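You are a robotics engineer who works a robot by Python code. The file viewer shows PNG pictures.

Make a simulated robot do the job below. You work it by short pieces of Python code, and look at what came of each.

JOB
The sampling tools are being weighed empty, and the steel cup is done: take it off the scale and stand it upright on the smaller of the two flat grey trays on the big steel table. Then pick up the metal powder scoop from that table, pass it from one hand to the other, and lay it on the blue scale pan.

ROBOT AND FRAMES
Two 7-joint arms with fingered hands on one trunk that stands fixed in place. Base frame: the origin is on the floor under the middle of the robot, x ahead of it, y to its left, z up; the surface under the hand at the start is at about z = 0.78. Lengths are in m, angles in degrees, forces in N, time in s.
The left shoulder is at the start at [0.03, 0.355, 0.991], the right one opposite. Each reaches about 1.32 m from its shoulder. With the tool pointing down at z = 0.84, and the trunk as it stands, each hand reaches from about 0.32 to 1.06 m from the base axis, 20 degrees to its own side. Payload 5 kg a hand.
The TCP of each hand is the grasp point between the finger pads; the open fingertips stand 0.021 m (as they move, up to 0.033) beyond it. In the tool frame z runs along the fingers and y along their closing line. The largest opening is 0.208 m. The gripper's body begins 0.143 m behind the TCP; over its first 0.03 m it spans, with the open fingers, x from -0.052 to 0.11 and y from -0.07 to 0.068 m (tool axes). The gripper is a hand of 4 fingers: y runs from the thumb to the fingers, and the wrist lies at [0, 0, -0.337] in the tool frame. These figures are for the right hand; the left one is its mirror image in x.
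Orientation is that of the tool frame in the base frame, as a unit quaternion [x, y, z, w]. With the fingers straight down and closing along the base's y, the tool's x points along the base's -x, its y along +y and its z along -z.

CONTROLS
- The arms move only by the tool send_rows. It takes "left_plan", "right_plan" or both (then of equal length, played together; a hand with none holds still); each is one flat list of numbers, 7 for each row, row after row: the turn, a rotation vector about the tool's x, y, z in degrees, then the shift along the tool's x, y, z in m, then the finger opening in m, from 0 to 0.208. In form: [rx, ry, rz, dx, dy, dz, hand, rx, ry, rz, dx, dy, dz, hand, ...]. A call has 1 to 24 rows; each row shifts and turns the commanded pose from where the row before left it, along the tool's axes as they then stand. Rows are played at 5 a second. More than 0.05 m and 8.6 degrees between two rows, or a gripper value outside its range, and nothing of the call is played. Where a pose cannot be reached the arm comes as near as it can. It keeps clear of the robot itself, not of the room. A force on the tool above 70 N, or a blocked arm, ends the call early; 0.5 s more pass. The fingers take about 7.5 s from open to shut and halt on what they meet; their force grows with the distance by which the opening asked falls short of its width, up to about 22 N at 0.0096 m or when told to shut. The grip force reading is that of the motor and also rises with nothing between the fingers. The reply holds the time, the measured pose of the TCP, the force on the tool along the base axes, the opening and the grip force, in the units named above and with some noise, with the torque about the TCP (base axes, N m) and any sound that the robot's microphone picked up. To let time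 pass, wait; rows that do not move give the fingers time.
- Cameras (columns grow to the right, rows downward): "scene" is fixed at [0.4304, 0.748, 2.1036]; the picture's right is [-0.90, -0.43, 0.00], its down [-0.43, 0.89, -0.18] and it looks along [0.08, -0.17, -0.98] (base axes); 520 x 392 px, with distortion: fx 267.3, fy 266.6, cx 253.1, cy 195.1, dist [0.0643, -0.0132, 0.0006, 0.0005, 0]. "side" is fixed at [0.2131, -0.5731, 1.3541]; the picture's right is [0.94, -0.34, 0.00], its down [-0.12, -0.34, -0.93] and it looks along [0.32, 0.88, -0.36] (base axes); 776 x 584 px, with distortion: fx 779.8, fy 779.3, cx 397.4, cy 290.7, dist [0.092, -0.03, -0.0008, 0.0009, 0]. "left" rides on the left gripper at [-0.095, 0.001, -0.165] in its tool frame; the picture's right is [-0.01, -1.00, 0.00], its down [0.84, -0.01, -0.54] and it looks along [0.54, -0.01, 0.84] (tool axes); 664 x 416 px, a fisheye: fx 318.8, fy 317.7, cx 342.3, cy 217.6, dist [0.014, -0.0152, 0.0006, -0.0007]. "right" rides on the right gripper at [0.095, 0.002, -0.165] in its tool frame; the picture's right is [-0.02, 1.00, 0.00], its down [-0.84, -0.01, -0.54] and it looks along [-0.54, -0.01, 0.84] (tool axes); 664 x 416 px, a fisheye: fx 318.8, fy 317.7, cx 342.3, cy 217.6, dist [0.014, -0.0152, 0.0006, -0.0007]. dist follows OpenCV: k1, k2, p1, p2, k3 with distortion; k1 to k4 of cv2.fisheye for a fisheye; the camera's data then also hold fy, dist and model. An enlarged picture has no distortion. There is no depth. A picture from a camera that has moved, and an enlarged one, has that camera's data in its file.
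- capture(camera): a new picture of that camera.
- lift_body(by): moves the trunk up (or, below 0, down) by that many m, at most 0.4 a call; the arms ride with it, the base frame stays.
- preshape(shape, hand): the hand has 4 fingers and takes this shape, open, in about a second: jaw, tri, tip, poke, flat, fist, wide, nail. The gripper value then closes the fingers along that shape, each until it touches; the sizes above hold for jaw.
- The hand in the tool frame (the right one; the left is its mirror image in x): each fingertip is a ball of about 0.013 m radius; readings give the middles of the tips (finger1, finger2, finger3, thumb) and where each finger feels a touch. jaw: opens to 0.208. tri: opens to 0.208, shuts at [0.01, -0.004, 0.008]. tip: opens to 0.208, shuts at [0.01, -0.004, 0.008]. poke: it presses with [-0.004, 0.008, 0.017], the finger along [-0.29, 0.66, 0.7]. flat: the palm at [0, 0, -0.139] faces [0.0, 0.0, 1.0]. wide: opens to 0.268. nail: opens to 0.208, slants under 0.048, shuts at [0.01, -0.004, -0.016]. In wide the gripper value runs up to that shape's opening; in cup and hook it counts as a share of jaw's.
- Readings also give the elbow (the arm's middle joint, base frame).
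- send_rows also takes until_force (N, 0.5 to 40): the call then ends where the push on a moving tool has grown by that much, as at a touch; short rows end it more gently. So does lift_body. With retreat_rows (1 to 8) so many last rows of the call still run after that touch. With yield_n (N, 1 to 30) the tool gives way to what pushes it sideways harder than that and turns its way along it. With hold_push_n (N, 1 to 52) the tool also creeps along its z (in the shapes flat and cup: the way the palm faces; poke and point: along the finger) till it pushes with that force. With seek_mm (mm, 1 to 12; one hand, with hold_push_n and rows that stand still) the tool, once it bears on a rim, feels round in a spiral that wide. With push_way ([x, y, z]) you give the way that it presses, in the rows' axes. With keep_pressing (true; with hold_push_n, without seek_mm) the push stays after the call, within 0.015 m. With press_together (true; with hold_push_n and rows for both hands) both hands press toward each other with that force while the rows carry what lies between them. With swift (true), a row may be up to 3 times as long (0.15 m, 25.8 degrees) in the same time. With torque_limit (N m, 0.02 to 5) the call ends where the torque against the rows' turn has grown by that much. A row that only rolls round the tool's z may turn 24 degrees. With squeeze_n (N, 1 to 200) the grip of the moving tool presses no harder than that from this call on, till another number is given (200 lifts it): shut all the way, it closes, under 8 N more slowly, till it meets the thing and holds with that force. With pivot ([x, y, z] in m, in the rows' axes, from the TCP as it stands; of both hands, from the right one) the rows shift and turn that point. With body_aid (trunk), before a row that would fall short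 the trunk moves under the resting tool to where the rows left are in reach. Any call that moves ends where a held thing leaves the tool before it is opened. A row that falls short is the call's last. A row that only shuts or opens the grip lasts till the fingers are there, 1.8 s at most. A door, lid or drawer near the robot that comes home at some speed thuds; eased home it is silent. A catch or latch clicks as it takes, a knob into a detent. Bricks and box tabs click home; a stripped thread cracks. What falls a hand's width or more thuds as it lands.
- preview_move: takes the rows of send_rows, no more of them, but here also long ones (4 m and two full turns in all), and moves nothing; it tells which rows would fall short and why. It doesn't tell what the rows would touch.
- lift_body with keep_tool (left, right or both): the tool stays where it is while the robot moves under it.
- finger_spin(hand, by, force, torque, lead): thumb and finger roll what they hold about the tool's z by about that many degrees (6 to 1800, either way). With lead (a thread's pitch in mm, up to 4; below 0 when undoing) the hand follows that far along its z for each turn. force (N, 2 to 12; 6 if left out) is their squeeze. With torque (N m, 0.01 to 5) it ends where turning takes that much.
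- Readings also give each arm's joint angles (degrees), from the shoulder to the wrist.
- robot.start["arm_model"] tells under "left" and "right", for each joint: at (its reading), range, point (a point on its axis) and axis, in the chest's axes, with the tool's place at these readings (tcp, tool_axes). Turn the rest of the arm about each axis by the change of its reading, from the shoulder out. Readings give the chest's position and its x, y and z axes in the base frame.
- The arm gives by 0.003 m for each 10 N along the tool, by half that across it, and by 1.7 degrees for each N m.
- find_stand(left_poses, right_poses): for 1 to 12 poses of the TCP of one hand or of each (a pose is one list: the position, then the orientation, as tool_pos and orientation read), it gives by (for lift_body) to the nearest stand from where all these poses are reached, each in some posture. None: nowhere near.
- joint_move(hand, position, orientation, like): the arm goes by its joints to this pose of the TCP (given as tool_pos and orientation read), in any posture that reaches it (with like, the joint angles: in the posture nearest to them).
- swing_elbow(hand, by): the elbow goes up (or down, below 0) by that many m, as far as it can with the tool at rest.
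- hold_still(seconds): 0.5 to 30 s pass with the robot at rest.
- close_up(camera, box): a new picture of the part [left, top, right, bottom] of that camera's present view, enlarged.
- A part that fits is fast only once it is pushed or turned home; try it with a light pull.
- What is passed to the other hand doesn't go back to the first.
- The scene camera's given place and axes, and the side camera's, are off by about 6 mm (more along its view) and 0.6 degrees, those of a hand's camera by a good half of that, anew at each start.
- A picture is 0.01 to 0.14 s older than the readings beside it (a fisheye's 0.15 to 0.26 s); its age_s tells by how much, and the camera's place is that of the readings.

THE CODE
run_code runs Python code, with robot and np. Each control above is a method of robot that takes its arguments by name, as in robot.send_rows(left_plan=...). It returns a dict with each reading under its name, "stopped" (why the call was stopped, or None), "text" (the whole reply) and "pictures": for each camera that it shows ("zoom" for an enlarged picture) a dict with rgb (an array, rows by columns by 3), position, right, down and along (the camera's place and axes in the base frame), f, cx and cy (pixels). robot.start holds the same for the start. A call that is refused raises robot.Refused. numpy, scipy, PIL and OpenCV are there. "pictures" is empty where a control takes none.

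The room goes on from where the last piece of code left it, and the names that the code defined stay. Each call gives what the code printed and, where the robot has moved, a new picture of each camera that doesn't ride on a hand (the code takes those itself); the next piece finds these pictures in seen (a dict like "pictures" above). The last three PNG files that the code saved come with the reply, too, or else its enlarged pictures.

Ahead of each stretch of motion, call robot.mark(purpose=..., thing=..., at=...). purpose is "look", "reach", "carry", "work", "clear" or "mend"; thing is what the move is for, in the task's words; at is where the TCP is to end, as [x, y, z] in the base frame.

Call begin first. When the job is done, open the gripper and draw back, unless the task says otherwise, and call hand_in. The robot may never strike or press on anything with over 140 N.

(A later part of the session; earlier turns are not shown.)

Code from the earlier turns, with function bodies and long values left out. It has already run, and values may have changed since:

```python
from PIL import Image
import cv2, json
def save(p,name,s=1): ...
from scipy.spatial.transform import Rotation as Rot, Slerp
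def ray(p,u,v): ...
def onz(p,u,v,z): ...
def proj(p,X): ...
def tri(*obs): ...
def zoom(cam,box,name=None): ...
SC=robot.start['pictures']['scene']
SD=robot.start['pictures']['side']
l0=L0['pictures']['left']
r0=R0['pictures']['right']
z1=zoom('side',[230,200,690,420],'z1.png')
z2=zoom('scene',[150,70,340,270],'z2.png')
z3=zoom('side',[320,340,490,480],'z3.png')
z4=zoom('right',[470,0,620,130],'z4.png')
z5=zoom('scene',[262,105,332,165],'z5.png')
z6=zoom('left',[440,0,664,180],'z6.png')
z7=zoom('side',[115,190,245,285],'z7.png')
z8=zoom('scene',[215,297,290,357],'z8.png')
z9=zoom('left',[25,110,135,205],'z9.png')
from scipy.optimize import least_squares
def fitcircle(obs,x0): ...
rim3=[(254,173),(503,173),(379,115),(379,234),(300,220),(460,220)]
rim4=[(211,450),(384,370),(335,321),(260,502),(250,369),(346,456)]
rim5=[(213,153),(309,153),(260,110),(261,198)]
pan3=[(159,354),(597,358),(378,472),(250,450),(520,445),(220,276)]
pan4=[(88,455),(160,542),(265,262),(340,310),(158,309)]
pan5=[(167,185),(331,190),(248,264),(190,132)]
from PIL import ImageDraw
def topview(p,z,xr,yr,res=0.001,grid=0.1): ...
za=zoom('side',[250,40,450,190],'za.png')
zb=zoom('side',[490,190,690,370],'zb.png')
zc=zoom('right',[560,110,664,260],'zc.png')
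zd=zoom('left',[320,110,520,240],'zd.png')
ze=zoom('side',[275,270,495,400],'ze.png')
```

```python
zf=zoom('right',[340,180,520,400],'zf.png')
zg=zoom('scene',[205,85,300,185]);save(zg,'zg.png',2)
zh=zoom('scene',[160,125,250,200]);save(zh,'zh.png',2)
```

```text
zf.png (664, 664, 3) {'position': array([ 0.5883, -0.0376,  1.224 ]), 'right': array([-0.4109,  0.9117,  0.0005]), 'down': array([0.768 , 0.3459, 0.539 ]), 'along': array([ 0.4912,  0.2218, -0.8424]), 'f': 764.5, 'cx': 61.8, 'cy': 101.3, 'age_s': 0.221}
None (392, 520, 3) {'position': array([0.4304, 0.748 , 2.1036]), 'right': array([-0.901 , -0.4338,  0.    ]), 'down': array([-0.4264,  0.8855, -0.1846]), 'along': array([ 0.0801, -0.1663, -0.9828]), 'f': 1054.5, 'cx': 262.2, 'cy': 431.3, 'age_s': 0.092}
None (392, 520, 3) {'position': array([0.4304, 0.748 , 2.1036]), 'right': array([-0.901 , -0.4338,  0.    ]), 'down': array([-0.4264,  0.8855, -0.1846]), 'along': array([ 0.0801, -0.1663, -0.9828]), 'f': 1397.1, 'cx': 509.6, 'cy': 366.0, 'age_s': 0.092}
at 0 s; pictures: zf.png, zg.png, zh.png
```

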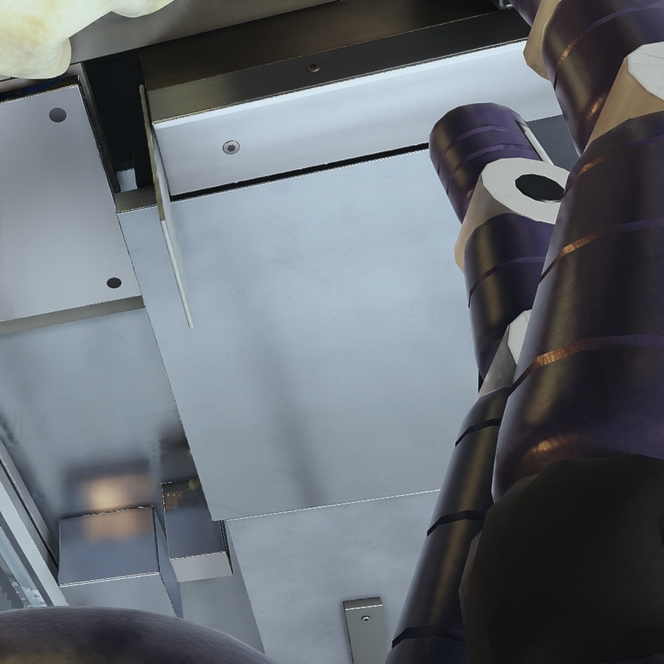

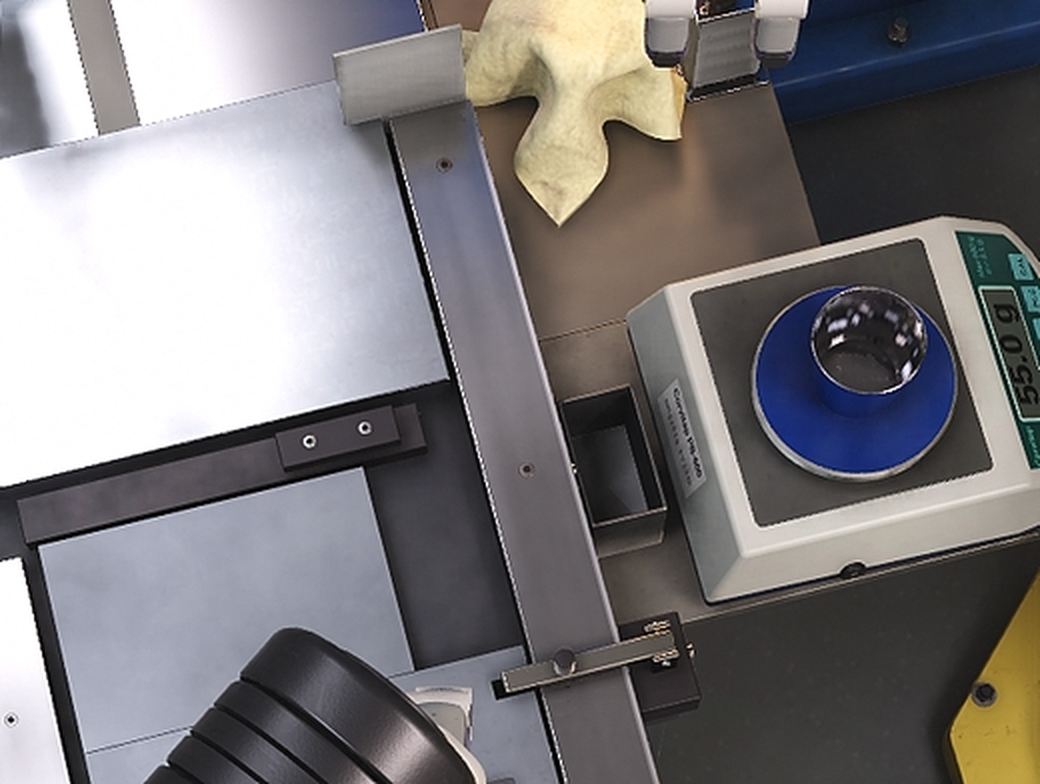

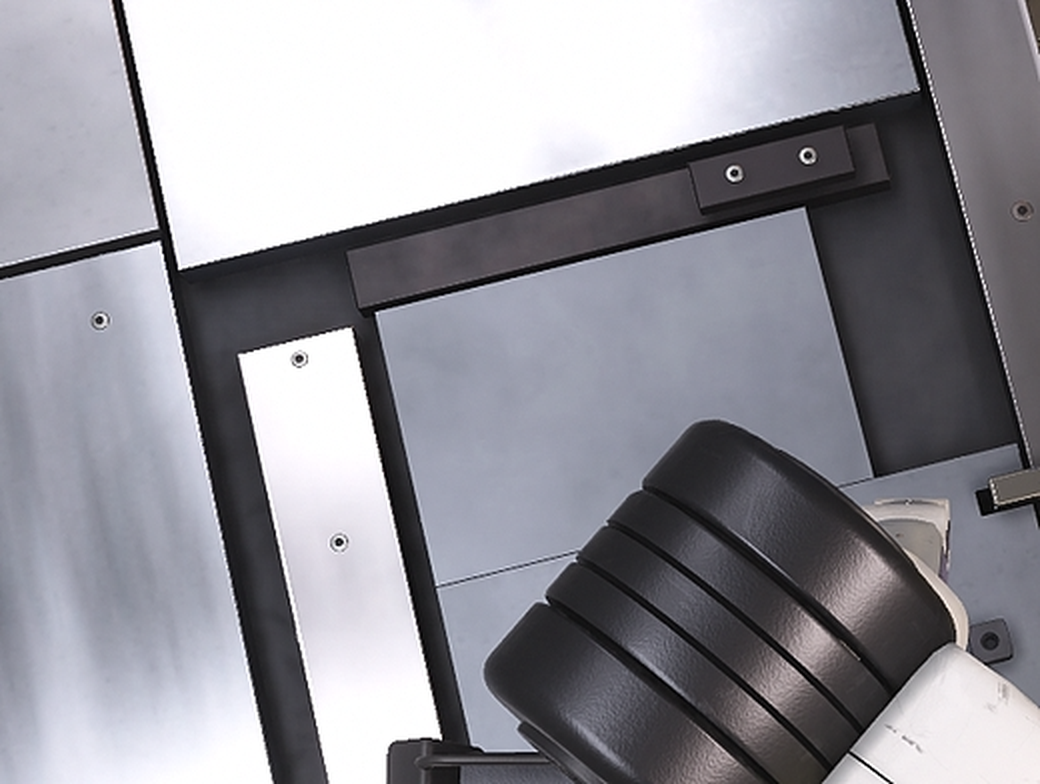

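```python
def camname(p):
    if 'cam' in p: return p['cam']
    P=np.array(p['position'])
    for n,q in [('scene',SC),('side',SD),('left',l0),('right',r0)]:
        if np.linalg.norm(P-q['position'])<1e-3: return n
CAMS=['scene','side','left','right']
CORR={c:np.zeros(6) for c in CAMS}
def cor(p,C=None):
    c=(C or CORR)[camname(p)]
    R=np.stack([p['right'],p['down'],p['along']],1)
    R2=R@Rot.from_rotvec(c[:3]).as_matrix()
    q=dict(p);q['cam']=camname(p);q['position']=np.array(p['position'])+R@c[3:]
    q['right'],q['down'],q['along']=R2.T
    return q
LM={
'nutS':[(zc,301,449),(zd,370,267),(ze,371,210),(zh,990/2,640/2)],
'nut1':[(zc,428,390),(zd,263,342),(ze,245,206)],
'nut2':[(zc,484,378),(zd,210,355),(ze,198,194)],
'nut3':[(zc,541,367),(zd,157,366),(ze,152,183)],
'nut4':[(zc,594,357),(zd,109,376),(ze,112,172)],
'railS1':[(zc,372,336),(zd,347,396),(ze,262,262)],
'knob':[(zc,243,413),(zd,541,365),(ze,435,233),(zg,565/2,660/2)],
'railS2':[(ze,707,374),(zg,527/2,469/2),(zh,1022/2,210/2)],
'railS3':[(zf,231,147),(zg,444/2,164/2),(z1,675,439),(z6,414,599)],
'bar1':[(zb,208,484),(z6,289,556),(zh,808/2,155/2)],
'bar2':[(zb,236,456),(z6,299,521),(zh,734/2,173/2)],
'far1':[(z6,323,214),(zh,299/2,358/2)],
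'far2':[(z6,195,262),(zh,339/2,542/2),(zb,161,284)],
'tA':[(ze,583,242),(zd,573,141),(zh,874/2,477/2)],
'tB':[(ze,770,101),(z6,149,345),(zh,437/2,587/2)],
'tC':[(z6,326,286),(zh,375/2,312/2)],
'tD':[(z6,266,553),(zh,806/2,207/2),(zb,171,486)],
'scS':[(z7,350,131),(z8,24,119)],
'scC':[(z7,416,251),(z8,234,157),(z9,419,378)],
'blk':[(zc,193,231),(ze,331,428)],
'lvl':[(z4,349,44),(z5,429,244),(SD,291,493)],
'tip':[(z7,150,315),(z8,349,238),(z9,435,481)],
}
def pose(r,h): return np.array(r[h+'_tool_pos']),Rot.from_quat(r[h+'_orientation'])
def tips(r,h):
    p,R=pose(r,h); return p+R.apply(np.array(r[h+'_fingertips']))
tl=tips(robot.start,'left');tr=tips(robot.start,'right')
print(proj(za,tl),proj(zb,tr),proj(l0,tl)*1.6,proj(r0,tr)*1.6,sep='\n')
for k,v in LM.items(): print(k,tri(*v))
```

```text
[[244.4031 385.6855]
 [140.2217 403.3729]
 [512.2982 483.7774]
 [617.8889 462.5024]]
[[ 201.0817  348.937 ]
 [ 305.2922  303.8437]
 [1012.4564  514.0892]
 [ 933.7872  580.9323]]
[[252.8822 255.19  ]
 [284.6602 373.9397]
 [802.2337 379.5629]
 [838.3001 262.0001]]
[[830.443  250.2419]
 [798.6749 369.0497]
 [291.2255 376.2239]
 [252.1645 261.0524]]
nutS (array([0.5721, 0.5052, 0.8744]), [0.0044, 0.0078, 0.0002, 0.0116])
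nut1 (array([0.5243, 0.5273, 0.8758]), [0.002, 0.0036, 0.0041])
nut2 (array([0.5078, 0.5463, 0.8762]), [0.0019, 0.0036, 0.0041])
nut3 (array([0.4917, 0.5661, 0.8761]), [0.0021, 0.0037, 0.0043])
nut4 (array([0.4772, 0.5842, 0.8764]), [0.002, 0.0035, 0.0041])
railS1 (array([0.5166, 0.4735, 0.872 ]), [0.0019, 0.0039, 0.0045])
knob (array([0.5718, 0.4205, 0.8979]), [0.0039, 0.0085, 0.0004, 0.0121])
railS2 (array([0.6406, 0.3139, 0.8683]), [0.0072, 0.0038, 0.0034])
railS3 (array([0.7825, 0.1531, 0.8705]), [0.0027, 0.0097, 0.0035, 0.009])
bar1 (array([0.7477, 0.3338, 0.8743]), [0.0013, 0.0087, 0.0098])
bar2 (array([0.7747, 0.3565, 0.8747]), [0.0015, 0.0087, 0.0098])
far1 (array([0.8909, 0.5362, 0.9152]), [0.0037, 0.0037])
far2 (array([0.8591, 0.5901, 0.8669]), [0.0078, 0.0101, 0.0029])
tA (array([0.6531, 0.4568, 0.8658]), [0.0019, 0.0086, 0.0104])
tB (array([0.8091, 0.5896, 0.8665]), [0.0029, 0.0076, 0.0102])
tC (array([0.8734, 0.5019, 0.911 ]), [0.0045, 0.0045])
tD (array([0.74  , 0.3536, 0.866 ]), [0.0094, 0.0107, 0.0016])
scS (array([0.3767, 1.0698, 0.9138]), [0.0653, 0.0653])
scC (array([0.3215, 1.036 , 0.8757]), [0.0069, 0.0098, 0.0077])
blk (array([0.5124, 0.3793, 0.8371]), [0.0001, 0.0001])
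lvl (array([0.3452, 0.1452, 0.8346]), [0.0077, 0.0094, 0.0023])
tip (array([0.2325, 1.0508, 0.8576]), [0.0076, 0.0099, 0.0087])
at 0 s; pictures: none, as the robot has not moved
```

```python
LM.pop('scS')
LM['scS2']=[(z8,24,119),(z9,314,97)]
KN=[(za,251,381,tl[0]),(za,146,400,tl[1]),(za,520,483,tl[2]),(za,626,461,tl[3]),(zb,203,348,tr[0]),(zb,308,301,tr[1])]
for (u,v),X in zip([(258,240),(290,365),(816,368),(848,247)],tl): KN.append((l0,u/1.6,v/1.6,X))
for (u,v),X in zip([(833,258),(803,375),(305,378),(272,262)],tr): KN.append((r0,u/1.6,v/1.6,X))
def perp(p,u,v,X):
    o,d=ray(p,u,v);w=X-o;return np.cross(d,w),np.linalg.norm(w)
def bundle():
    names=list(LM)
    x0=np.concatenate([np.concatenate([CORR[c] for c in CAMS])]+[tri(*[(cor(p),u,v) for p,u,v in LM[n]])[0] for n in names])
    def res(x):
        C={c:x[6*i:6*i+6] for i,c in enumerate(CAMS)}
        r=[]
        for c in CAMS:
            s=1 if c in('scene','side') else .6
            r+=list(C[c][:3]/(np.radians(.5)*s))+list(C[c][3:]/(np.array([.005,.005,.008])*s))
        for i,n in enumerate(names):
            X=x[24+3*i:27+3*i]
            for p,u,v in LM[n]:
                e,D=perp(cor(p,C),u,v,X); r+=list(e/(0.0005+0.0005*D)/(3 if n=='tip' else 1))
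        for p,u,v,X in KN:
            e,D=perp(cor(p,C),u,v,X); r+=list(e/0.002)
        return np.array(r)
    s=least_squares(res,x0,loss='soft_l1',f_scale=2)
    for i,c in enumerate(CAMS):
        CORR[c]=s.x[6*i:6*i+6];print(c,np.degrees(CORR[c][:3]),CORR[c][3:])
    return s
def T(*obs): return tri(*[(cor(p),u,v) for p,u,v in obs])
s=bundle()
for k,v in LM.items(): print(k,T(*v))
for p,u,v,X in KN: print(np.linalg.norm(perp(cor(p),u,v,X)[0]).round(4),end=' ')
print()
print('rim',fitcircle([(cor(z3),rim3),(cor(z4),rim4),(cor(z5),rim5)],[.45,.15,.88,.03]))
print('pan',fitcircle([(cor(z3),pan3),(cor(z4),pan4),(cor(z5),pan5)],[.45,.15,.84,.06]))
```

```text
scene [ 0.2486 -0.3176  0.0955] [-0.001  -0.0025  0.0068]
side [ 0.0467 -0.1364 -0.321 ] [0.0016 0.0015 0.0035]
left [-0.0625 -0.3835  0.0112] [-0.0029  0.0046  0.0026]
right [ 0.1978 -0.0883 -0.3577] [-0.0045 -0.0009 -0.0061]
nutS (array([0.5711, 0.5041, 0.8741]), [0.0002, 0.0001, 0.0003, 0.0002])
nut1 (array([0.5193, 0.5277, 0.8741]), [0.0002, 0.0001, 0.0003])
nut2 (array([0.5027, 0.5468, 0.8745]), [0.0, 0.0001, 0.0001])
nut3 (array([0.4865, 0.5666, 0.8744]), [0.0001, 0.0001, 0.0001])
nut4 (array([0.472 , 0.5848, 0.8746]), [0.0002, 0.0001, 0.0002])
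railS1 (array([0.5116, 0.4737, 0.8703]), [0.0002, 0.0001, 0.0002])
knob (array([0.5708, 0.4195, 0.8974]), [0.0002, 0.0006, 0.0002, 0.0007])
railS2 (array([0.6469, 0.3127, 0.8702]), [0.0002, 0.0001, 0.0003])
railS3 (array([0.7823, 0.1514, 0.8699]), [0.0002, 0.0004, 0.0002, 0.0003])
bar1 (array([0.7475, 0.3333, 0.8749]), [0.0002, 0.0005, 0.0005])
bar2 (array([0.7744, 0.3559, 0.8752]), [0.0002, 0.0001, 0.0003])
far1 (array([0.9176, 0.5204, 0.8667]), [0.0003, 0.0003])
far2 (array([0.8591, 0.5892, 0.8673]), [0.0003, 0.0002, 0.0001])
tA (array([0.6531, 0.4565, 0.8667]), [0.0003, 0.0002, 0.0002])
tB (array([0.809 , 0.5888, 0.867 ]), [0.0003, 0.0002, 0.0001])
tC (array([0.895 , 0.4856, 0.869 ]), [0.0004, 0.0004])
tD (array([0.7398, 0.3531, 0.8666]), [0.0006, 0.0006, 0.0001])
scC (array([0.3242, 1.0313, 0.8789]), [0.0003, 0.0001, 0.0003])
blk (array([0.5088, 0.368 , 0.8425]), [0.0001, 0.0001])
lvl (array([0.3481, 0.1402, 0.8365]), [0.0003, 0.0002, 0.0003])
tip (array([0.2359, 1.0461, 0.8604]), [0.0004, 0.0008, 0.001])
scS2 (array([0.4533, 1.0709, 0.8696]), [0.0002, 0.0002])
0.0004 0.0005 0.0012 0.0009 0.0004 0.0012 0.001 0.0007 0.0011 0.0013 0.0004 0.001 0.0005 0.0015 
rim (array([0.4886, 0.1743, 0.931 , 0.0339]), np.float64(0.000711273328484946))
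pan (array([0.4885, 0.1739, 0.8755, 0.0613]), np.float64(0.0011093491482498871))
at 0 s; pictures: none, as the robot has not moved
```

```python
print('tip',T((z7,150,315),(z8,349,238),(z9,435,481)))
print('knob',T((z7,562,258),(z8,155,141),(z9,394,287)))
print('neck',T((z7,424,277),(z8,217,175),(z9,406,356)))
print('c1',T((z7,416,251),(z8,234,157),(z9,419,378)))
print('c2',T((z8,204,210),(z9,360,338)))
print('bed',T((ze,583,279),(zd,573,141)))
o,d=ray(cor(ze),583,279); A=np.array([0.6531,0.4565]); t=np.linalg.norm(A-o[:2])/np.linalg.norm(d[:2]);print(o+d*t)
for z in (0.86,0.865,0.87,0.878):
    print(z,[onz(cor(z8),u,v,z)[:2] for u,v in [(138,131),(349,238),(234,157),(204,210),(164,125),(146,157),(300,262),(330,210)]])
z7b=zoom('side',[135,215,225,255],'z7b.png')
z8b=zoom('scene',[230,312,272,342]);save(z8b,'z8b.png',2)
z9b=zoom('left',[55,120,100,195],'z9b.png')
```

```text
tip (array([0.2359, 1.0461, 0.8604]), [0.0004, 0.0008, 0.001])
knob (array([0.372 , 1.0459, 0.8692]), [0.0022, 0.001, 0.0026])
neck (array([0.3269, 1.0482, 0.8653]), [0.0007, 0.0012, 0.0013])
c1 (array([0.3242, 1.0313, 0.8789]), [0.0003, 0.0001, 0.0003])
c2 (array([0.3263, 1.0705, 0.8659]), [0.0002, 0.0002])
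bed (array([0.6521, 0.4489, 0.8525]), [0.0013, 0.0013])
[0.6538 0.4562 0.8489]
0.86 [array([0.3846, 1.0483]), array([0.2361, 1.0471]), array([0.3225, 1.0356]), array([0.326 , 1.0721]), array([0.3713, 1.0378]), array([0.3731, 1.06  ]), array([0.2579, 1.0732]), array([0.2539, 1.0374])]
0.865 [array([0.3848, 1.047 ]), array([0.2369, 1.0458]), array([0.323 , 1.0344]), array([0.3264, 1.0708]), array([0.3715, 1.0366]), array([0.3734, 1.0587]), array([0.2586, 1.0719]), array([0.2546, 1.0362])]
0.87 [array([0.385 , 1.0458]), array([0.2376, 1.0446]), array([0.3234, 1.0332]), array([0.3268, 1.0695]), array([0.3717, 1.0354]), array([0.3736, 1.0574]), array([0.2594, 1.0706]), array([0.2554, 1.035 ])]
0.878 [array([0.3853, 1.0439]), array([0.2389, 1.0427]), array([0.3241, 1.0313]), array([0.3275, 1.0674]), array([0.3721, 1.0335]), array([0.374 , 1.0554]), array([0.2605, 1.0685]), array([0.2565, 1.0331])]
z7b.png (584, 776, 3) {'position': array([ 0.2131, -0.5731,  1.3541]), 'right': array([ 0.9409, -0.3386,  0.    ]), 'down': array([-0.1232, -0.3424, -0.9314]), 'along': array([ 0.3154,  0.8764, -0.3639]), 'f': 6846.0, 'cx': 2282.4, 'cy': 777.6, 'age_s': 0.073}
None (392, 520, 3) {'position': array([0.4304, 0.748 , 2.1036]), 'right': array([-0.901 , -0.4338,  0.    ]), 'down': array([-0.4264,  0.8855, -0.1846]), 'along': array([ 0.0801, -0.1663, -0.9828]), 'f': 3347.8, 'cx': 286.1, 'cy': -1434.4, 'age_s': 0.092}
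z9b.png (664, 664, 3) {'position': array([0.6477, 0.6865, 1.2728]), 'right': array([ 0.4379, -0.899 , -0.0003]), 'down': array([-0.7577, -0.3693,  0.5381]), 'along': array([-0.4838, -0.2355, -0.8429]), 'f': 1744.4, 'cx': 2317.6, 'cy': 804.5, 'age_s': 0.172}
at 0 s; pictures: z7b.png, z8b.png, z9b.png
```

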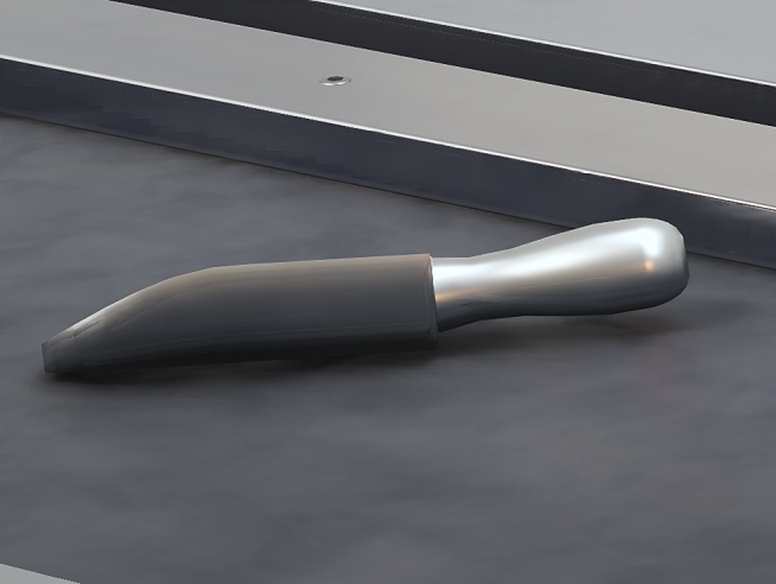

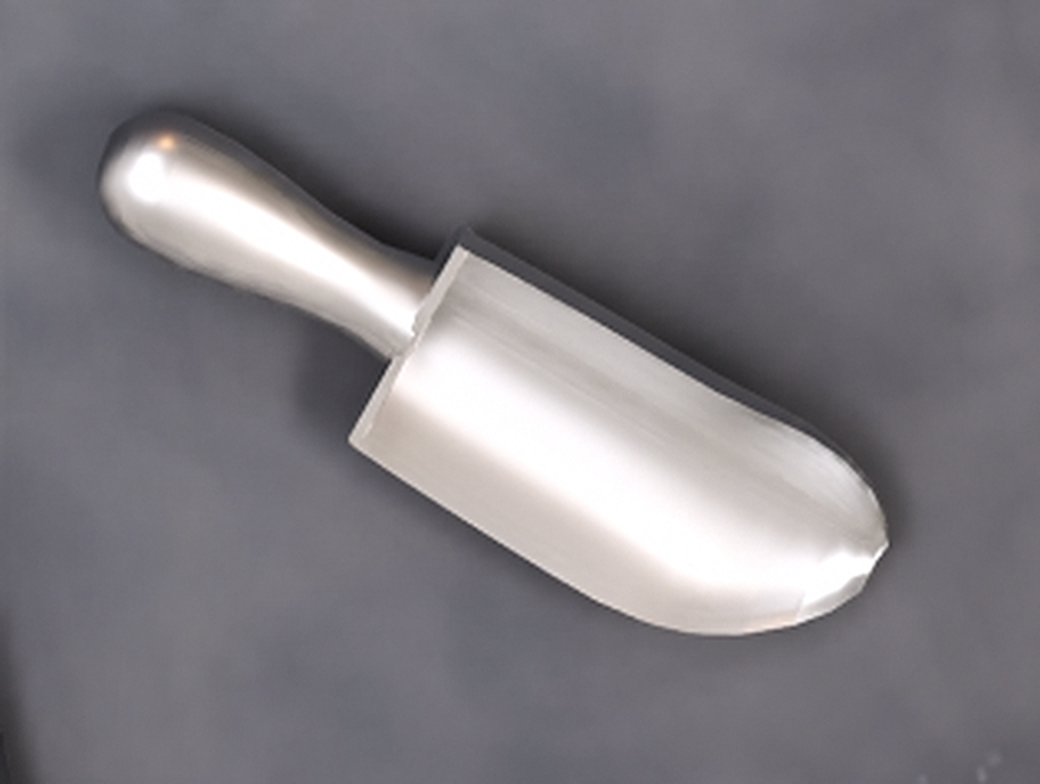

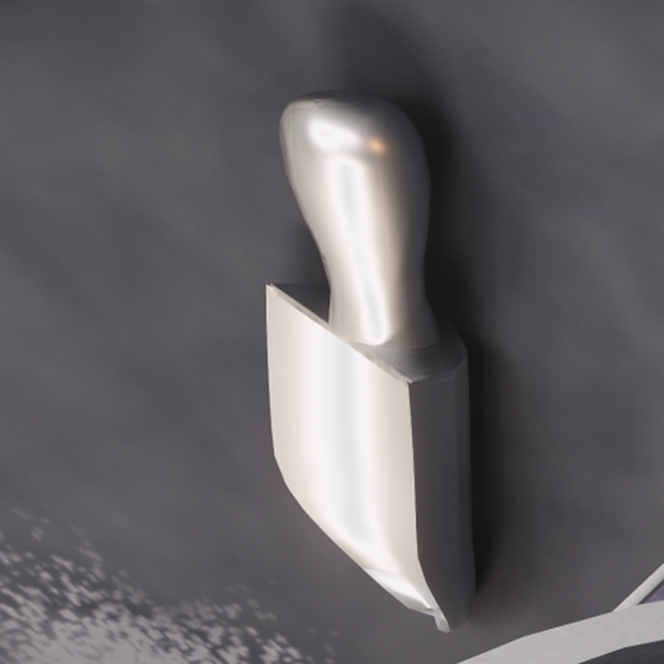

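```python
def Rd(yaw,tilt=0,roll=0):
    # tool down, tool x at azimuth yaw; tilt>0 turns tool z toward tool +x
    a=np.radians(yaw);x=np.array([np.cos(a),np.sin(a),0]);z=np.array([0,0,-1.]);y=np.cross(z,x)
    return Rot.from_matrix(np.stack([x,y,z],1))*Rot.from_euler('x',roll,degrees=True)*Rot.from_euler('y',tilt,degrees=True)
def P7(p,R): return [float(v) for v in list(p)+list(R.as_quat())]
ST=robot.start
def rows_from(p0,R0,poses):
    out=[];p,R=np.array(p0),R0
    for q,Q,g in poses:
        out+=list(np.degrees((R.inv()*Q).as_rotvec()))+list(R.inv().apply(np.array(q)-p))+[g]
        p,R=np.array(q),Q
    return [float(v) for v in out]
def ease(n,a=0.25):
    t=(np.arange(n)+.5)/n;v=np.minimum(1,np.minimum(t,1-t)/a+.12);return np.cumsum(v)/v.sum()
def bez(pts,s):
    from math import comb
    pts=np.array(pts,float);k=len(pts)-1;t=np.linspace(0,1,400)
    C=sum(comb(k,i)*(t**i*(1-t)**(k-i))[:,None]*pts[i] for i in range(k+1))
    L=np.r_[0,np.cumsum(np.linalg.norm(np.diff(C,axis=0),axis=1))]
    if L[-1]<1e-6: return np.repeat(C[:1],len(s),0)
    return np.stack([np.interp(s*L[-1],L,C[:,j]) for j in range(3)],1)
def path(p0,R0,pts,R1,g,n,rs=(0,1)):
    s=ease(n);Q=bez([p0]+list(pts),s);sl=Slerp([0,1],Rot.concatenate([R0,R1]))
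    gs=g if hasattr(g,'__len__') else [g]*n
    return [(Q[i],sl(float(np.clip((s[i]-rs[0])/(rs[1]-rs[0]),0,1))),gs[i]) for i in range(n)]
def plan(h,pts,R1,g,n,rs=(0,1)):
    p0,R0=pose(ST,h);r=rows_from(p0,R0,path(p0,R0,pts,R1 if R1 is not None else R0,g,n,rs))
    a=np.array(r).reshape(-1,7);print(h,'max step',np.linalg.norm(a[:,:3],axis=1).max().round(1),np.linalg.norm(a[:,3:6],axis=1).max().round(3))
    return r
def show(r,hs=('left','right')):
    global ST
    ST={**ST,**r}
    print('t',r.get('time_s'),'stopped',r['stopped'])
    for l in r['text'].split('\n'):
        if any(l.startswith(h) for h in hs) or not l.startswith(('left','right','chest axes','time_s','trunk')): print('  ',l)
CUP=np.array([0.4886,0.1743,0.922]);TRAY=np.array([0.774,0.471,0.8667])
print(robot.find_stand(right_poses=[P7([.774,.471,.914],Rd(225))])['text'])
print(robot.find_stand(left_poses=[P7(CUP,Rd(205)),P7([.774,.471,.914],Rd(205)),P7([.36,1.047,.87],Rd(180,35))])['text'])
p0,R0=pose(ST,'left')
for yaw in (180,205,230):
    rr=rows_from(p0,R0,[(CUP+[0,0,.07],Rd(yaw),.09),(CUP,Rd(yaw),.09),(CUP+[0,0,.07],Rd(yaw),.05),([.774,.471,.97],Rd(205),.05),([.774,.471,.914],Rd(205),.05),([.774,.471,1.0],Rd(205),.09),([.39,1.047,.95],Rd(180,35),.07),([.36,1.047,.87],Rd(180,35),.07),([.36,1.047,1.0],Rd(180,35),.02),([.52,.42,1.0],Rd(250,35),.02)])
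    print(yaw,robot.preview_move(left_plan=rr)['text'])
```

```text
by: None
by: 0.1
180 every row is in reach
left fingertips at the last pose, as now bent (base frame): [[0.416, 0.478, 0.977], [0.4, 0.433, 1.01], [0.62, 0.353, 1.01], [0.636, 0.398, 0.977]]
205 every row is in reach
left fingertips at the last pose, as now bent (base frame): [[0.416, 0.478, 0.977], [0.4, 0.433, 1.01], [0.62, 0.353, 1.01], [0.636, 0.398, 0.977]]
230 every row is in reach
left fingertips at the last pose, as now bent (base frame): [[0.416, 0.478, 0.977], [0.4, 0.433, 1.01], [0.62, 0.353, 1.01], [0.636, 0.398, 0.977]]
at 0 s; pictures: scene, side
```

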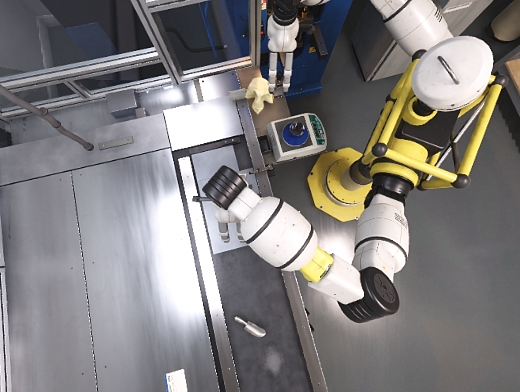

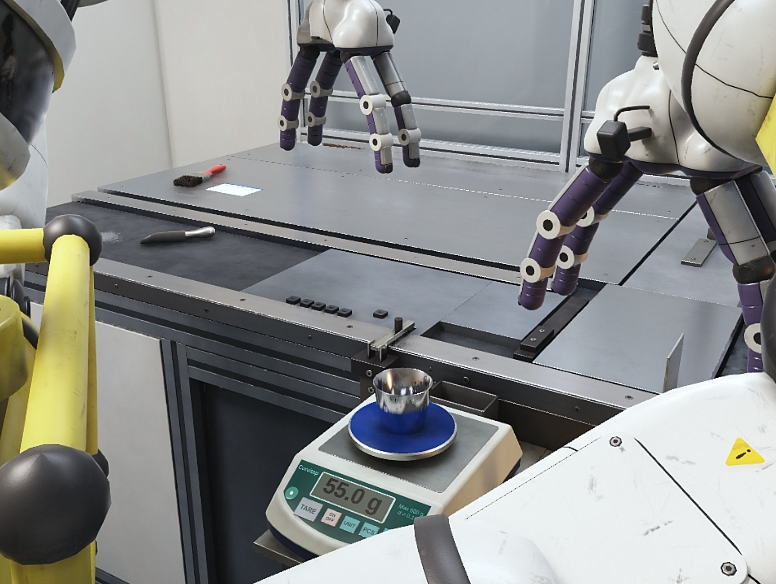

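```python
pts=[[.495,.22,1.11],[CUP[0],CUP[1],1.08],[CUP[0],CUP[1],1.04],[CUP[0],CUP[1],1.0],CUP]
pp=path(p0,R0,pts,Rd(205),.09,22)
m=9
for q,Q,g in pp:
    for w in (.058,.07,.09):
        for t in q+Q.apply([[sx*.029,sy*w,.02] for sx in(-1,1) for sy in(-1,1)]):
            m=min(m,np.hypot(max(0,np.linalg.norm(t[:2]-CUP[:2])-.034),max(0,t[2]-.931))-.013)
print('clear',m)
rr=plan('left',pts,Rd(205),.09,22)
pv=robot.preview_move(left_plan=rr)['text'];print(pv)
if m>0.012 and pv.startswith('every'):
    robot.mark(purpose='reach',thing='steel cup',at=list(map(float,CUP)))
    r=robot.send_rows(left_plan=rr);show(r,('left',))
    l1=robot.capture(camera='left')['pictures']['left'];l1['cam']='left';save(l1,'l1.png',1.6)
    zi=zoom('side',[300,270,510,480],'zi.png')
```

```text
clear 0.017843680898372363
left max step 0.0 0.034
every row is in reach
left fingertips at the last pose, as now bent (base frame): [[0.465, 0.293, 0.914], [0.413, 0.268, 0.914], [0.512, 0.056, 0.914], [0.565, 0.081, 0.914]]
t 4.8 stopped None
   left_tool_pos: [0.4894, 0.1751, 0.9204]
   left_orientation: [-0.217, 0.976, 0.001, -0.001]
   left_force: [-1.1, -0.6, 0.6]
   left_moment: [-0.03, 0.04, 0.0]
   left_grip_width: 0.0902
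   left_finger_force: 0.2
   left_shape: jaw
   left_fingertips: [[-0.0289, 0.0568, 0.008], [0.0291, 0.0565, 0.0078], [0.0286, -0.0581, 0.0084], [-0.029, -0.0577, 0.0079]]
   left_joint angles: [-39.4, 145.4, 69.1, 119.1, -51.4, 80.8, 8.9]
   left_elbow: [0.3288, 0.6146, 1.313]
   left joints allow a turn about the tool's z of: [190.0, -160.0]
   chest position: [0.0089, 0.0005, 0.9913]
zi.png (584, 776, 3) {'position': array([ 0.2131, -0.5731,  1.3541]), 'right': array([ 0.9409, -0.3386,  0.    ]), 'down': array([-0.1232, -0.3424, -0.9314]), 'along': array([ 0.3154,  0.8764, -0.3639]), 'f': 2175.2, 'cx': 367.0, 'cy': 57.6, 'age_s': 0.034}
at 5 s; pictures: scene, side, l1.png, zi.png
```

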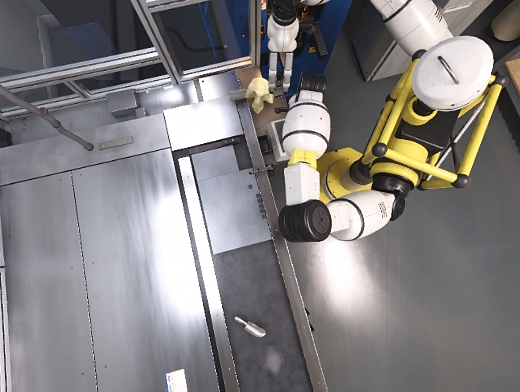

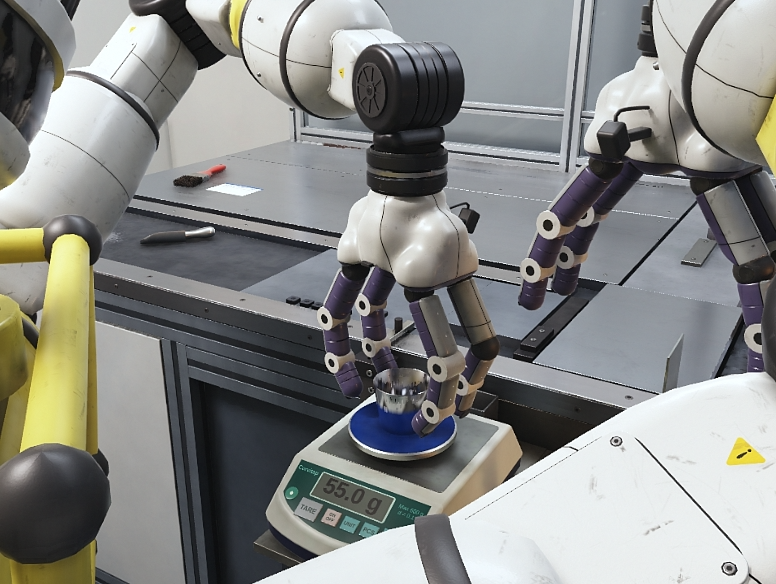

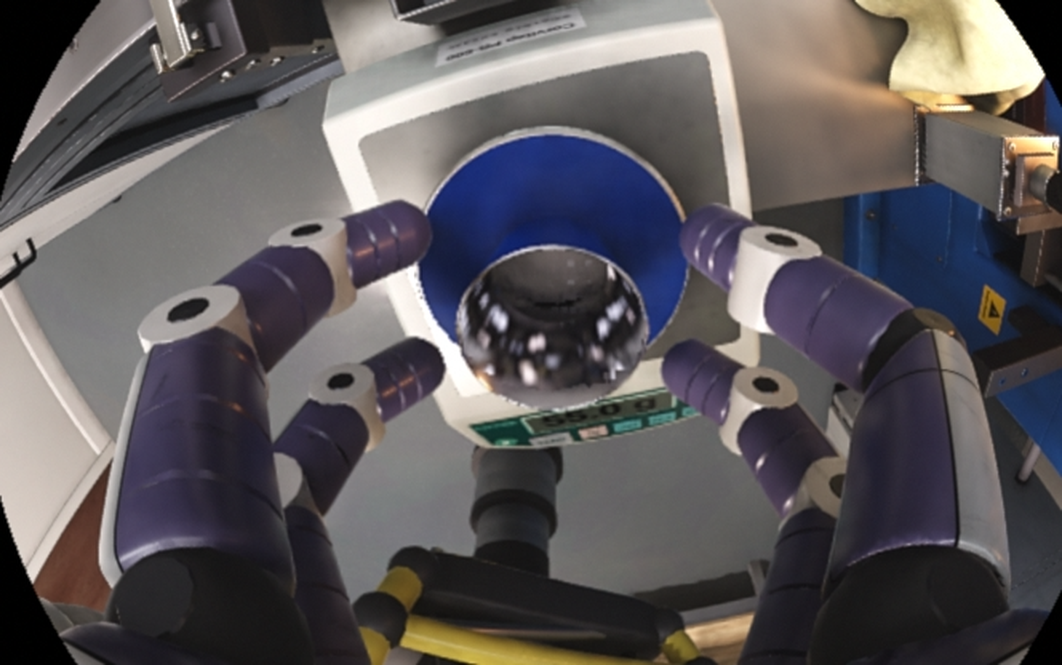

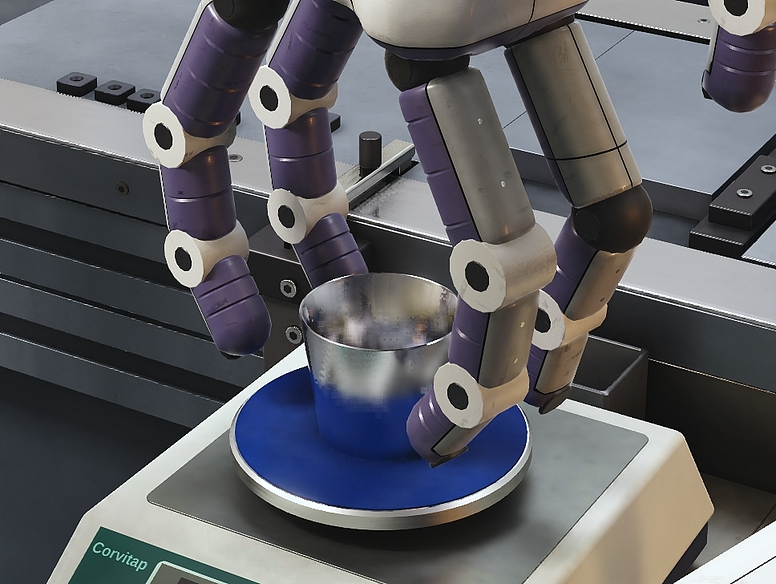

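```python
rimL=[(u/1.6,v/1.6) for u,v in [(457,328),(648,328),(552,245),(552,408),(487,269),(620,270)]]
print(fitcircle([(cor(l1),rimL),(cor(z3),rim3)],[.45,.15,.92,.03]))
robot.mark(purpose='reach',thing='steel cup',at=list(map(float,CUP)))
r=robot.send_rows(left_plan=[0,0,0,0,0,0,0.02]*2,squeeze_n=8);show(r,('left',))
l2=robot.capture(camera='left')['pictures']['left'];l2['cam']='left';save(l2,'l2.png',1.6)
zi=zoom('side',[300,270,510,480],'zi.png')
```

```text
(array([0.4879, 0.1755, 0.9306, 0.0338]), np.float64(0.0013594680568183165))
t 6.8 stopped None
   left_tool_pos: [0.4892, 0.1751, 0.9206]
   left_orientation: [-0.217, 0.976, 0.0, 0.0]
   left_force: [0.2, -0.6, 0.0]
   left_mean force: [0.13, -0.07, 0.19]
   left_moment: [0.05, 0.02, -0.01]
   left_grip_width: 0.0386
   left_finger_force: 7.6
   left_shape: jaw
   left_fingertips: [[-0.0286, 0.029, 0.0067], [0.0292, 0.0304, 0.0069], [0.0288, -0.0298, 0.0066], [-0.0293, -0.0291, 0.0071]]
   left_touch: [[-0.0229, 0.021, 0.0054], [0.0231, 0.022, 0.0053], [0.023, -0.0214, 0.0061], [-0.023, -0.0196, 0.0045]]
   left_joint angles: [-39.3, 145.4, 69.1, 119.1, -51.4, 80.8, 8.9]
   left_elbow: [0.3288, 0.6146, 1.313]
   left joints allow a turn about the tool's z of: [190.0, -160.0]
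   chest position: [0.0088, 0.0005, 0.9912]
zi.png (584, 776, 3) {'position': array([ 0.2131, -0.5731,  1.3541]), 'right': array([ 0.9409, -0.3386,  0.    ]), 'down': array([-0.1232, -0.3424, -0.9314]), 'along': array([ 0.3154,  0.8764, -0.3639]), 'f': 2175.2, 'cx': 367.0, 'cy': 57.6, 'age_s': 0.059}
at 7 s; pictures: scene, side, l2.png, zi.png
```

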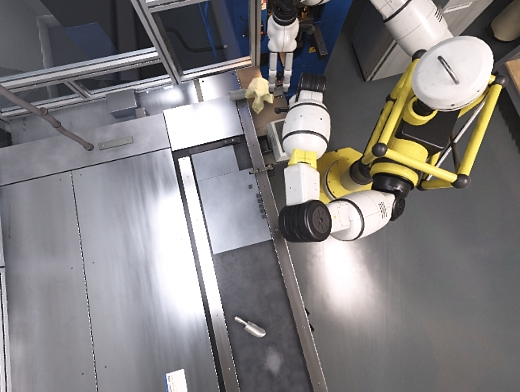

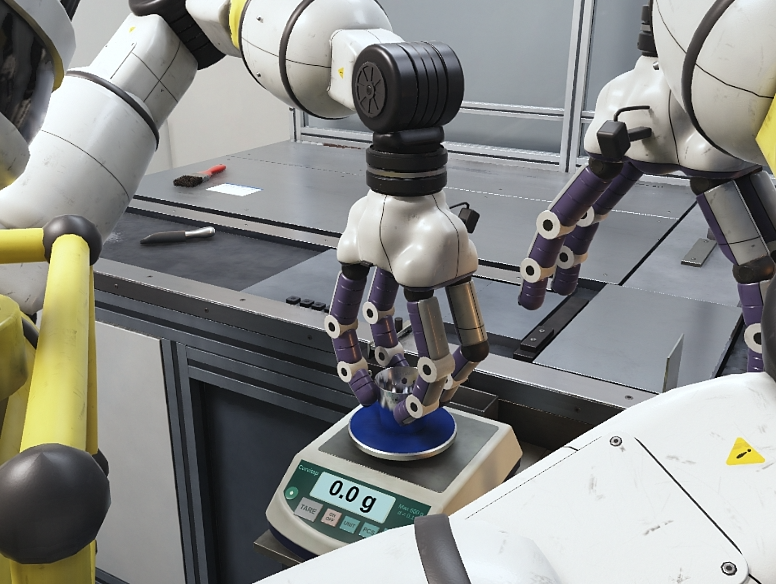

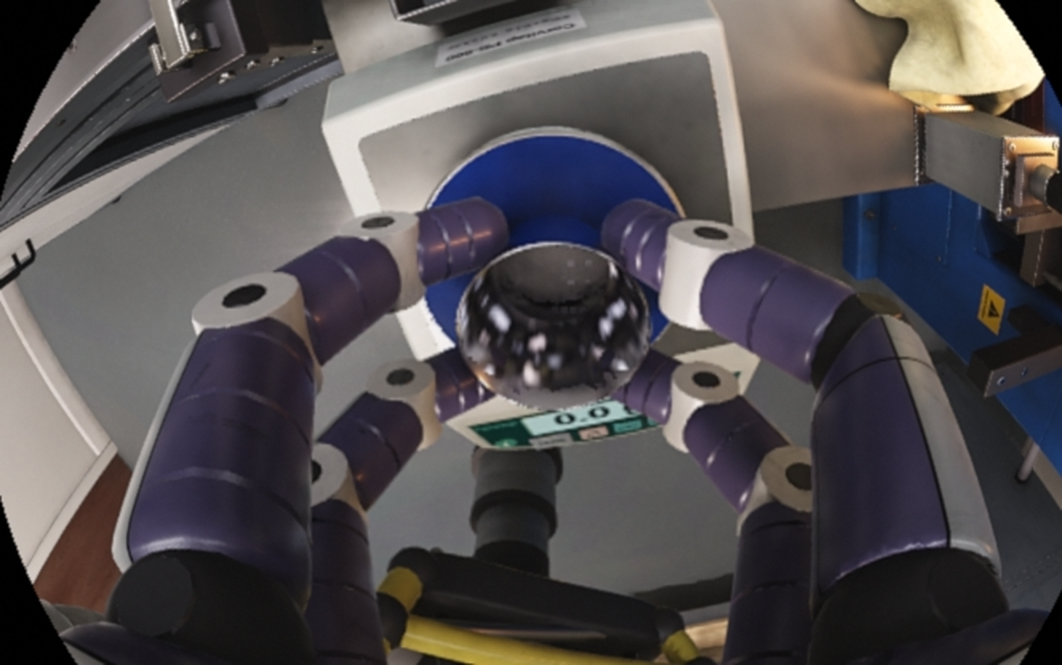

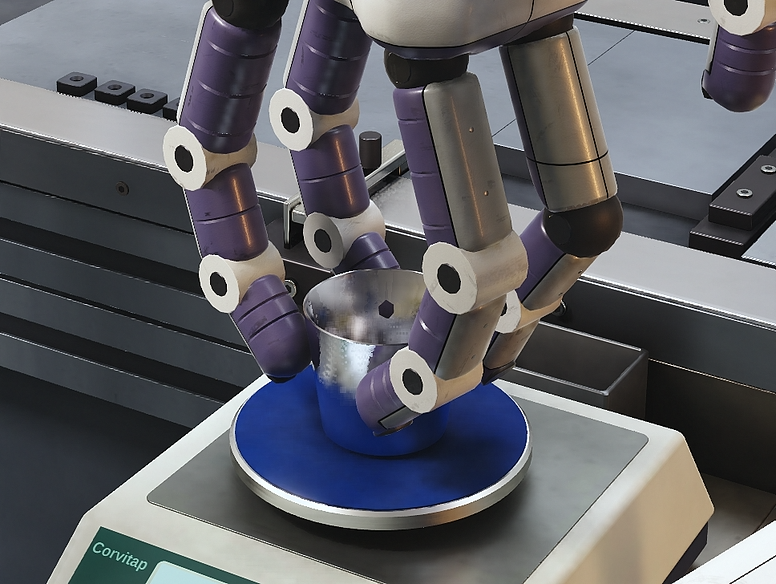

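```python
p,R=pose(ST,'left')
goal=np.array([TRAY[0],TRAY[1],0.921])
rr=plan('left',[p+[0,0,.06],p+[0,.01,.09],[.6,.34,1.0],goal+[0,0,.08],goal+[0,0,.05],goal],Rd(205),.02,18)
pv=robot.preview_move(left_plan=rr)['text'];print(pv)
if pv.startswith('every'):
    robot.mark(purpose='carry',thing='steel cup',at=[.774,.471,.911])
    r=robot.send_rows(left_plan=rr);show(r,('left',))
    l3=robot.capture(camera='left')['pictures']['left'];l3['cam']='left';save(l3,'l3.png',1.6)
    zi=zoom('side',[400,200,590,370],'zi.png')
```

```text
left max step 0.0 0.034
every row is in reach
left fingertips at the last pose, as now bent (base frame): [[0.787, 0.509, 0.915], [0.735, 0.486, 0.915], [0.76, 0.431, 0.915], [0.813, 0.457, 0.915]]
t 10.8 stopped None
   left_tool_pos: [0.7739, 0.4698, 0.9224]
   left_orientation: [-0.217, 0.976, 0.001, -0.002]
   left_force: [0.1, 0.3, -0.8]
   left_moment: [-0.04, 0.0, 0.01]
   left_grip_width: 0.0383
   left_finger_force: 8.4
   left_shape: jaw
   left_fingertips: [[-0.0286, 0.029, 0.0067], [0.0292, 0.0304, 0.0069], [0.0288, -0.0298, 0.0066], [-0.0293, -0.0291, 0.0071]]
   left_touch: [[-0.0227, 0.0201, 0.0057], [0.0228, 0.0222, 0.0064], [0.0219, -0.0213, 0.0057], [-0.0229, -0.0203, 0.006]]
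   left_joint angles: [-50.5, 136.9, 61.1, 79.9, -63.9, 93.4, -34.3]
   left_elbow: [0.3526, 0.6802, 1.2173]
   left joints allow a turn about the tool's z of: [140.0, -210.0]
   chest position: [0.009, 0.0006, 0.991]
zi.png (584, 776, 3) {'position': array([ 0.2131, -0.5731,  1.3541]), 'right': array([ 0.9409, -0.3386,  0.    ]), 'down': array([-0.1232, -0.3424, -0.9314]), 'along': array([ 0.3154,  0.8764, -0.3639]), 'f': 2678.8, 'cx': 54.6, 'cy': 311.1, 'age_s': 0.041}
at 11 s; pictures: scene, side, l3.png, zi.png
```

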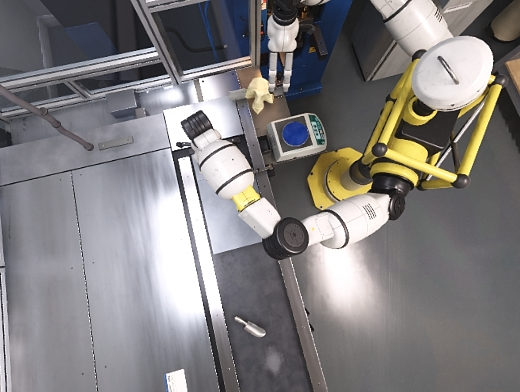

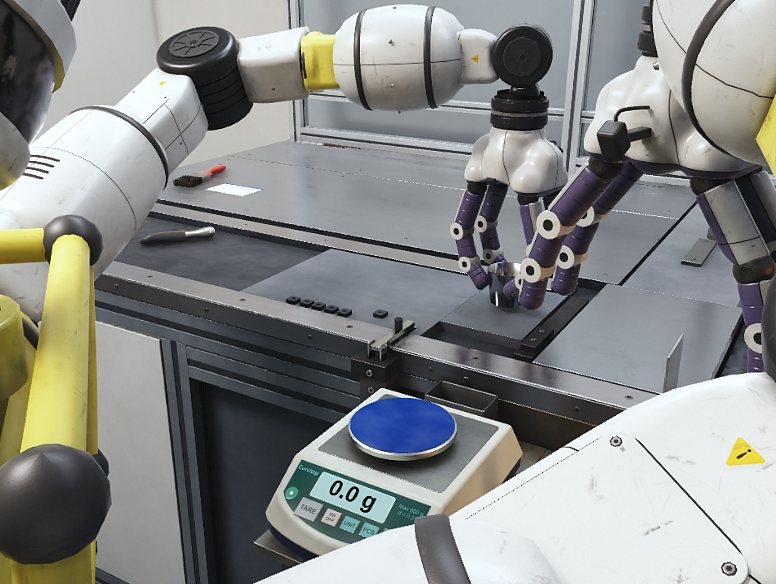

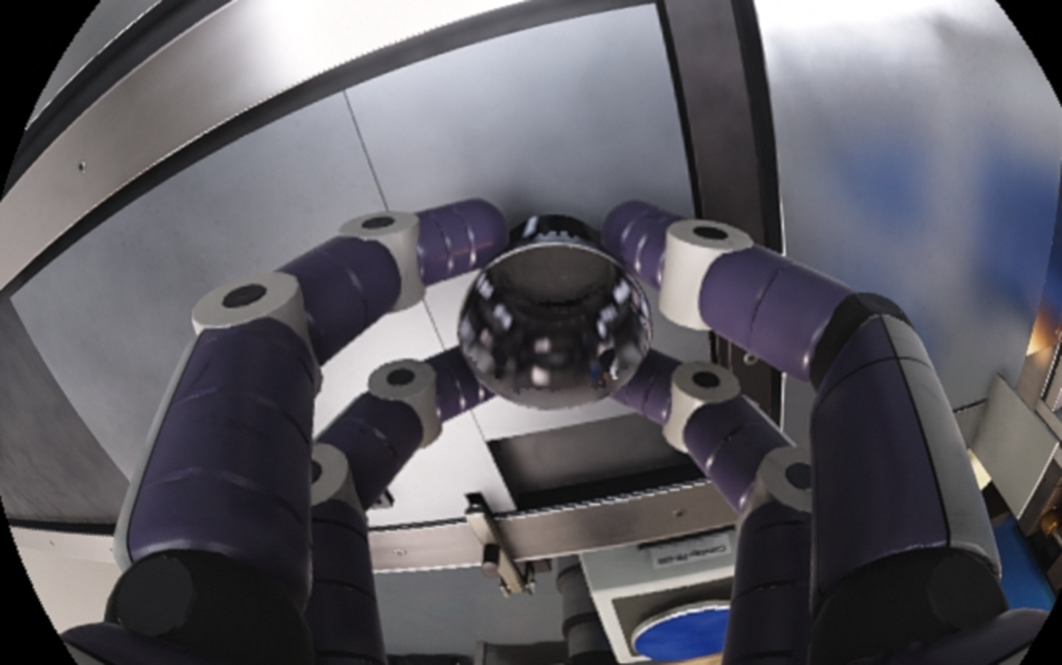

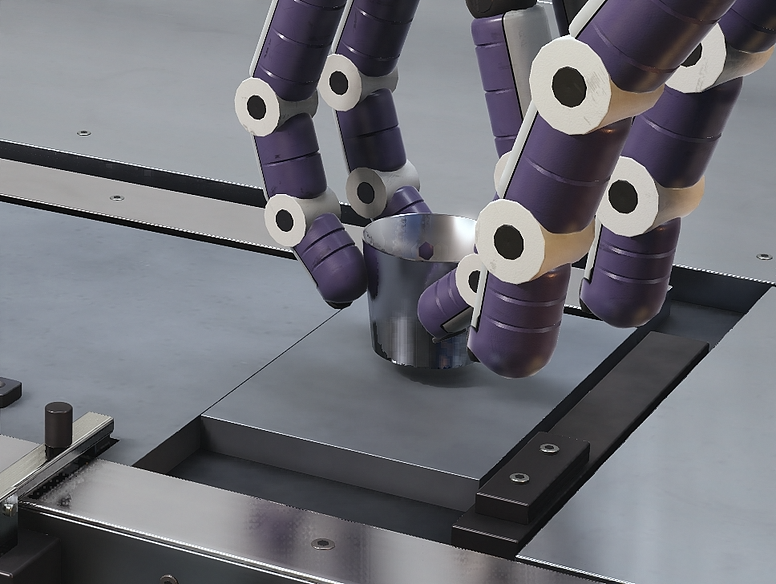

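```python
r=robot.send_rows(left_plan=[0,0,0,0,0,.004,.02]*2+[0,0,0,0,0,.0015,.02]*5,until_force=2.5);show(r,('left',))
zi=zoom('side',[400,200,590,370],'zi.png')
```

```text
t 12.6 stopped stopped in row 7 (left hand): the force on the tool changed by as much as was asked; the commanded pose now lies on the row's line, as far along as the tool got
   left_tool_pos: [0.7727, 0.4709, 0.9096]
   left_orientation: [-0.217, 0.976, 0.0, 0.0]
   left_force: [0.0, -0.4, 0.1]
   left_moment: [-0.01, -0.01, -0.03]
   left_grip_width: 0.0383
   left_finger_force: 8.7
   left_shape: jaw
   left_fingertips: [[-0.0286, 0.029, 0.0067], [0.0292, 0.0304, 0.0069], [0.0288, -0.0298, 0.0066], [-0.0293, -0.0291, 0.0071]]
   left_touch: [[-0.0239, 0.02, 0.0067], [0.0228, 0.0207, 0.006], [0.0228, -0.0206, 0.006], [-0.0229, -0.0207, 0.0056]]
   left_joint angles: [-51.3, 136.2, 61.6, 80.8, -64.7, 92.7, -33.8]
   left_elbow: [0.3537, 0.6857, 1.2079]
   left joints allow a turn about the tool's z of: [140.0, -210.0]
   chest position: [0.0088, 0.0005, 0.9907]
   stopped in row 7 (left hand): the force on the tool changed by as much as was asked; the commanded pose now lies on the row's line, as far along as the tool got
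zi.png (584, 776, 3) {'position': array([ 0.2131, -0.5731,  1.3541]), 'right': array([ 0.9409, -0.3386,  0.    ]), 'down': array([-0.1232, -0.3424, -0.9314]), 'along': array([ 0.3154,  0.8764, -0.3639]), 'f': 2678.8, 'cx': 54.6, 'cy': 311.1, 'age_s': 0.093}
at 13 s; pictures: scene, side, zi.png
```

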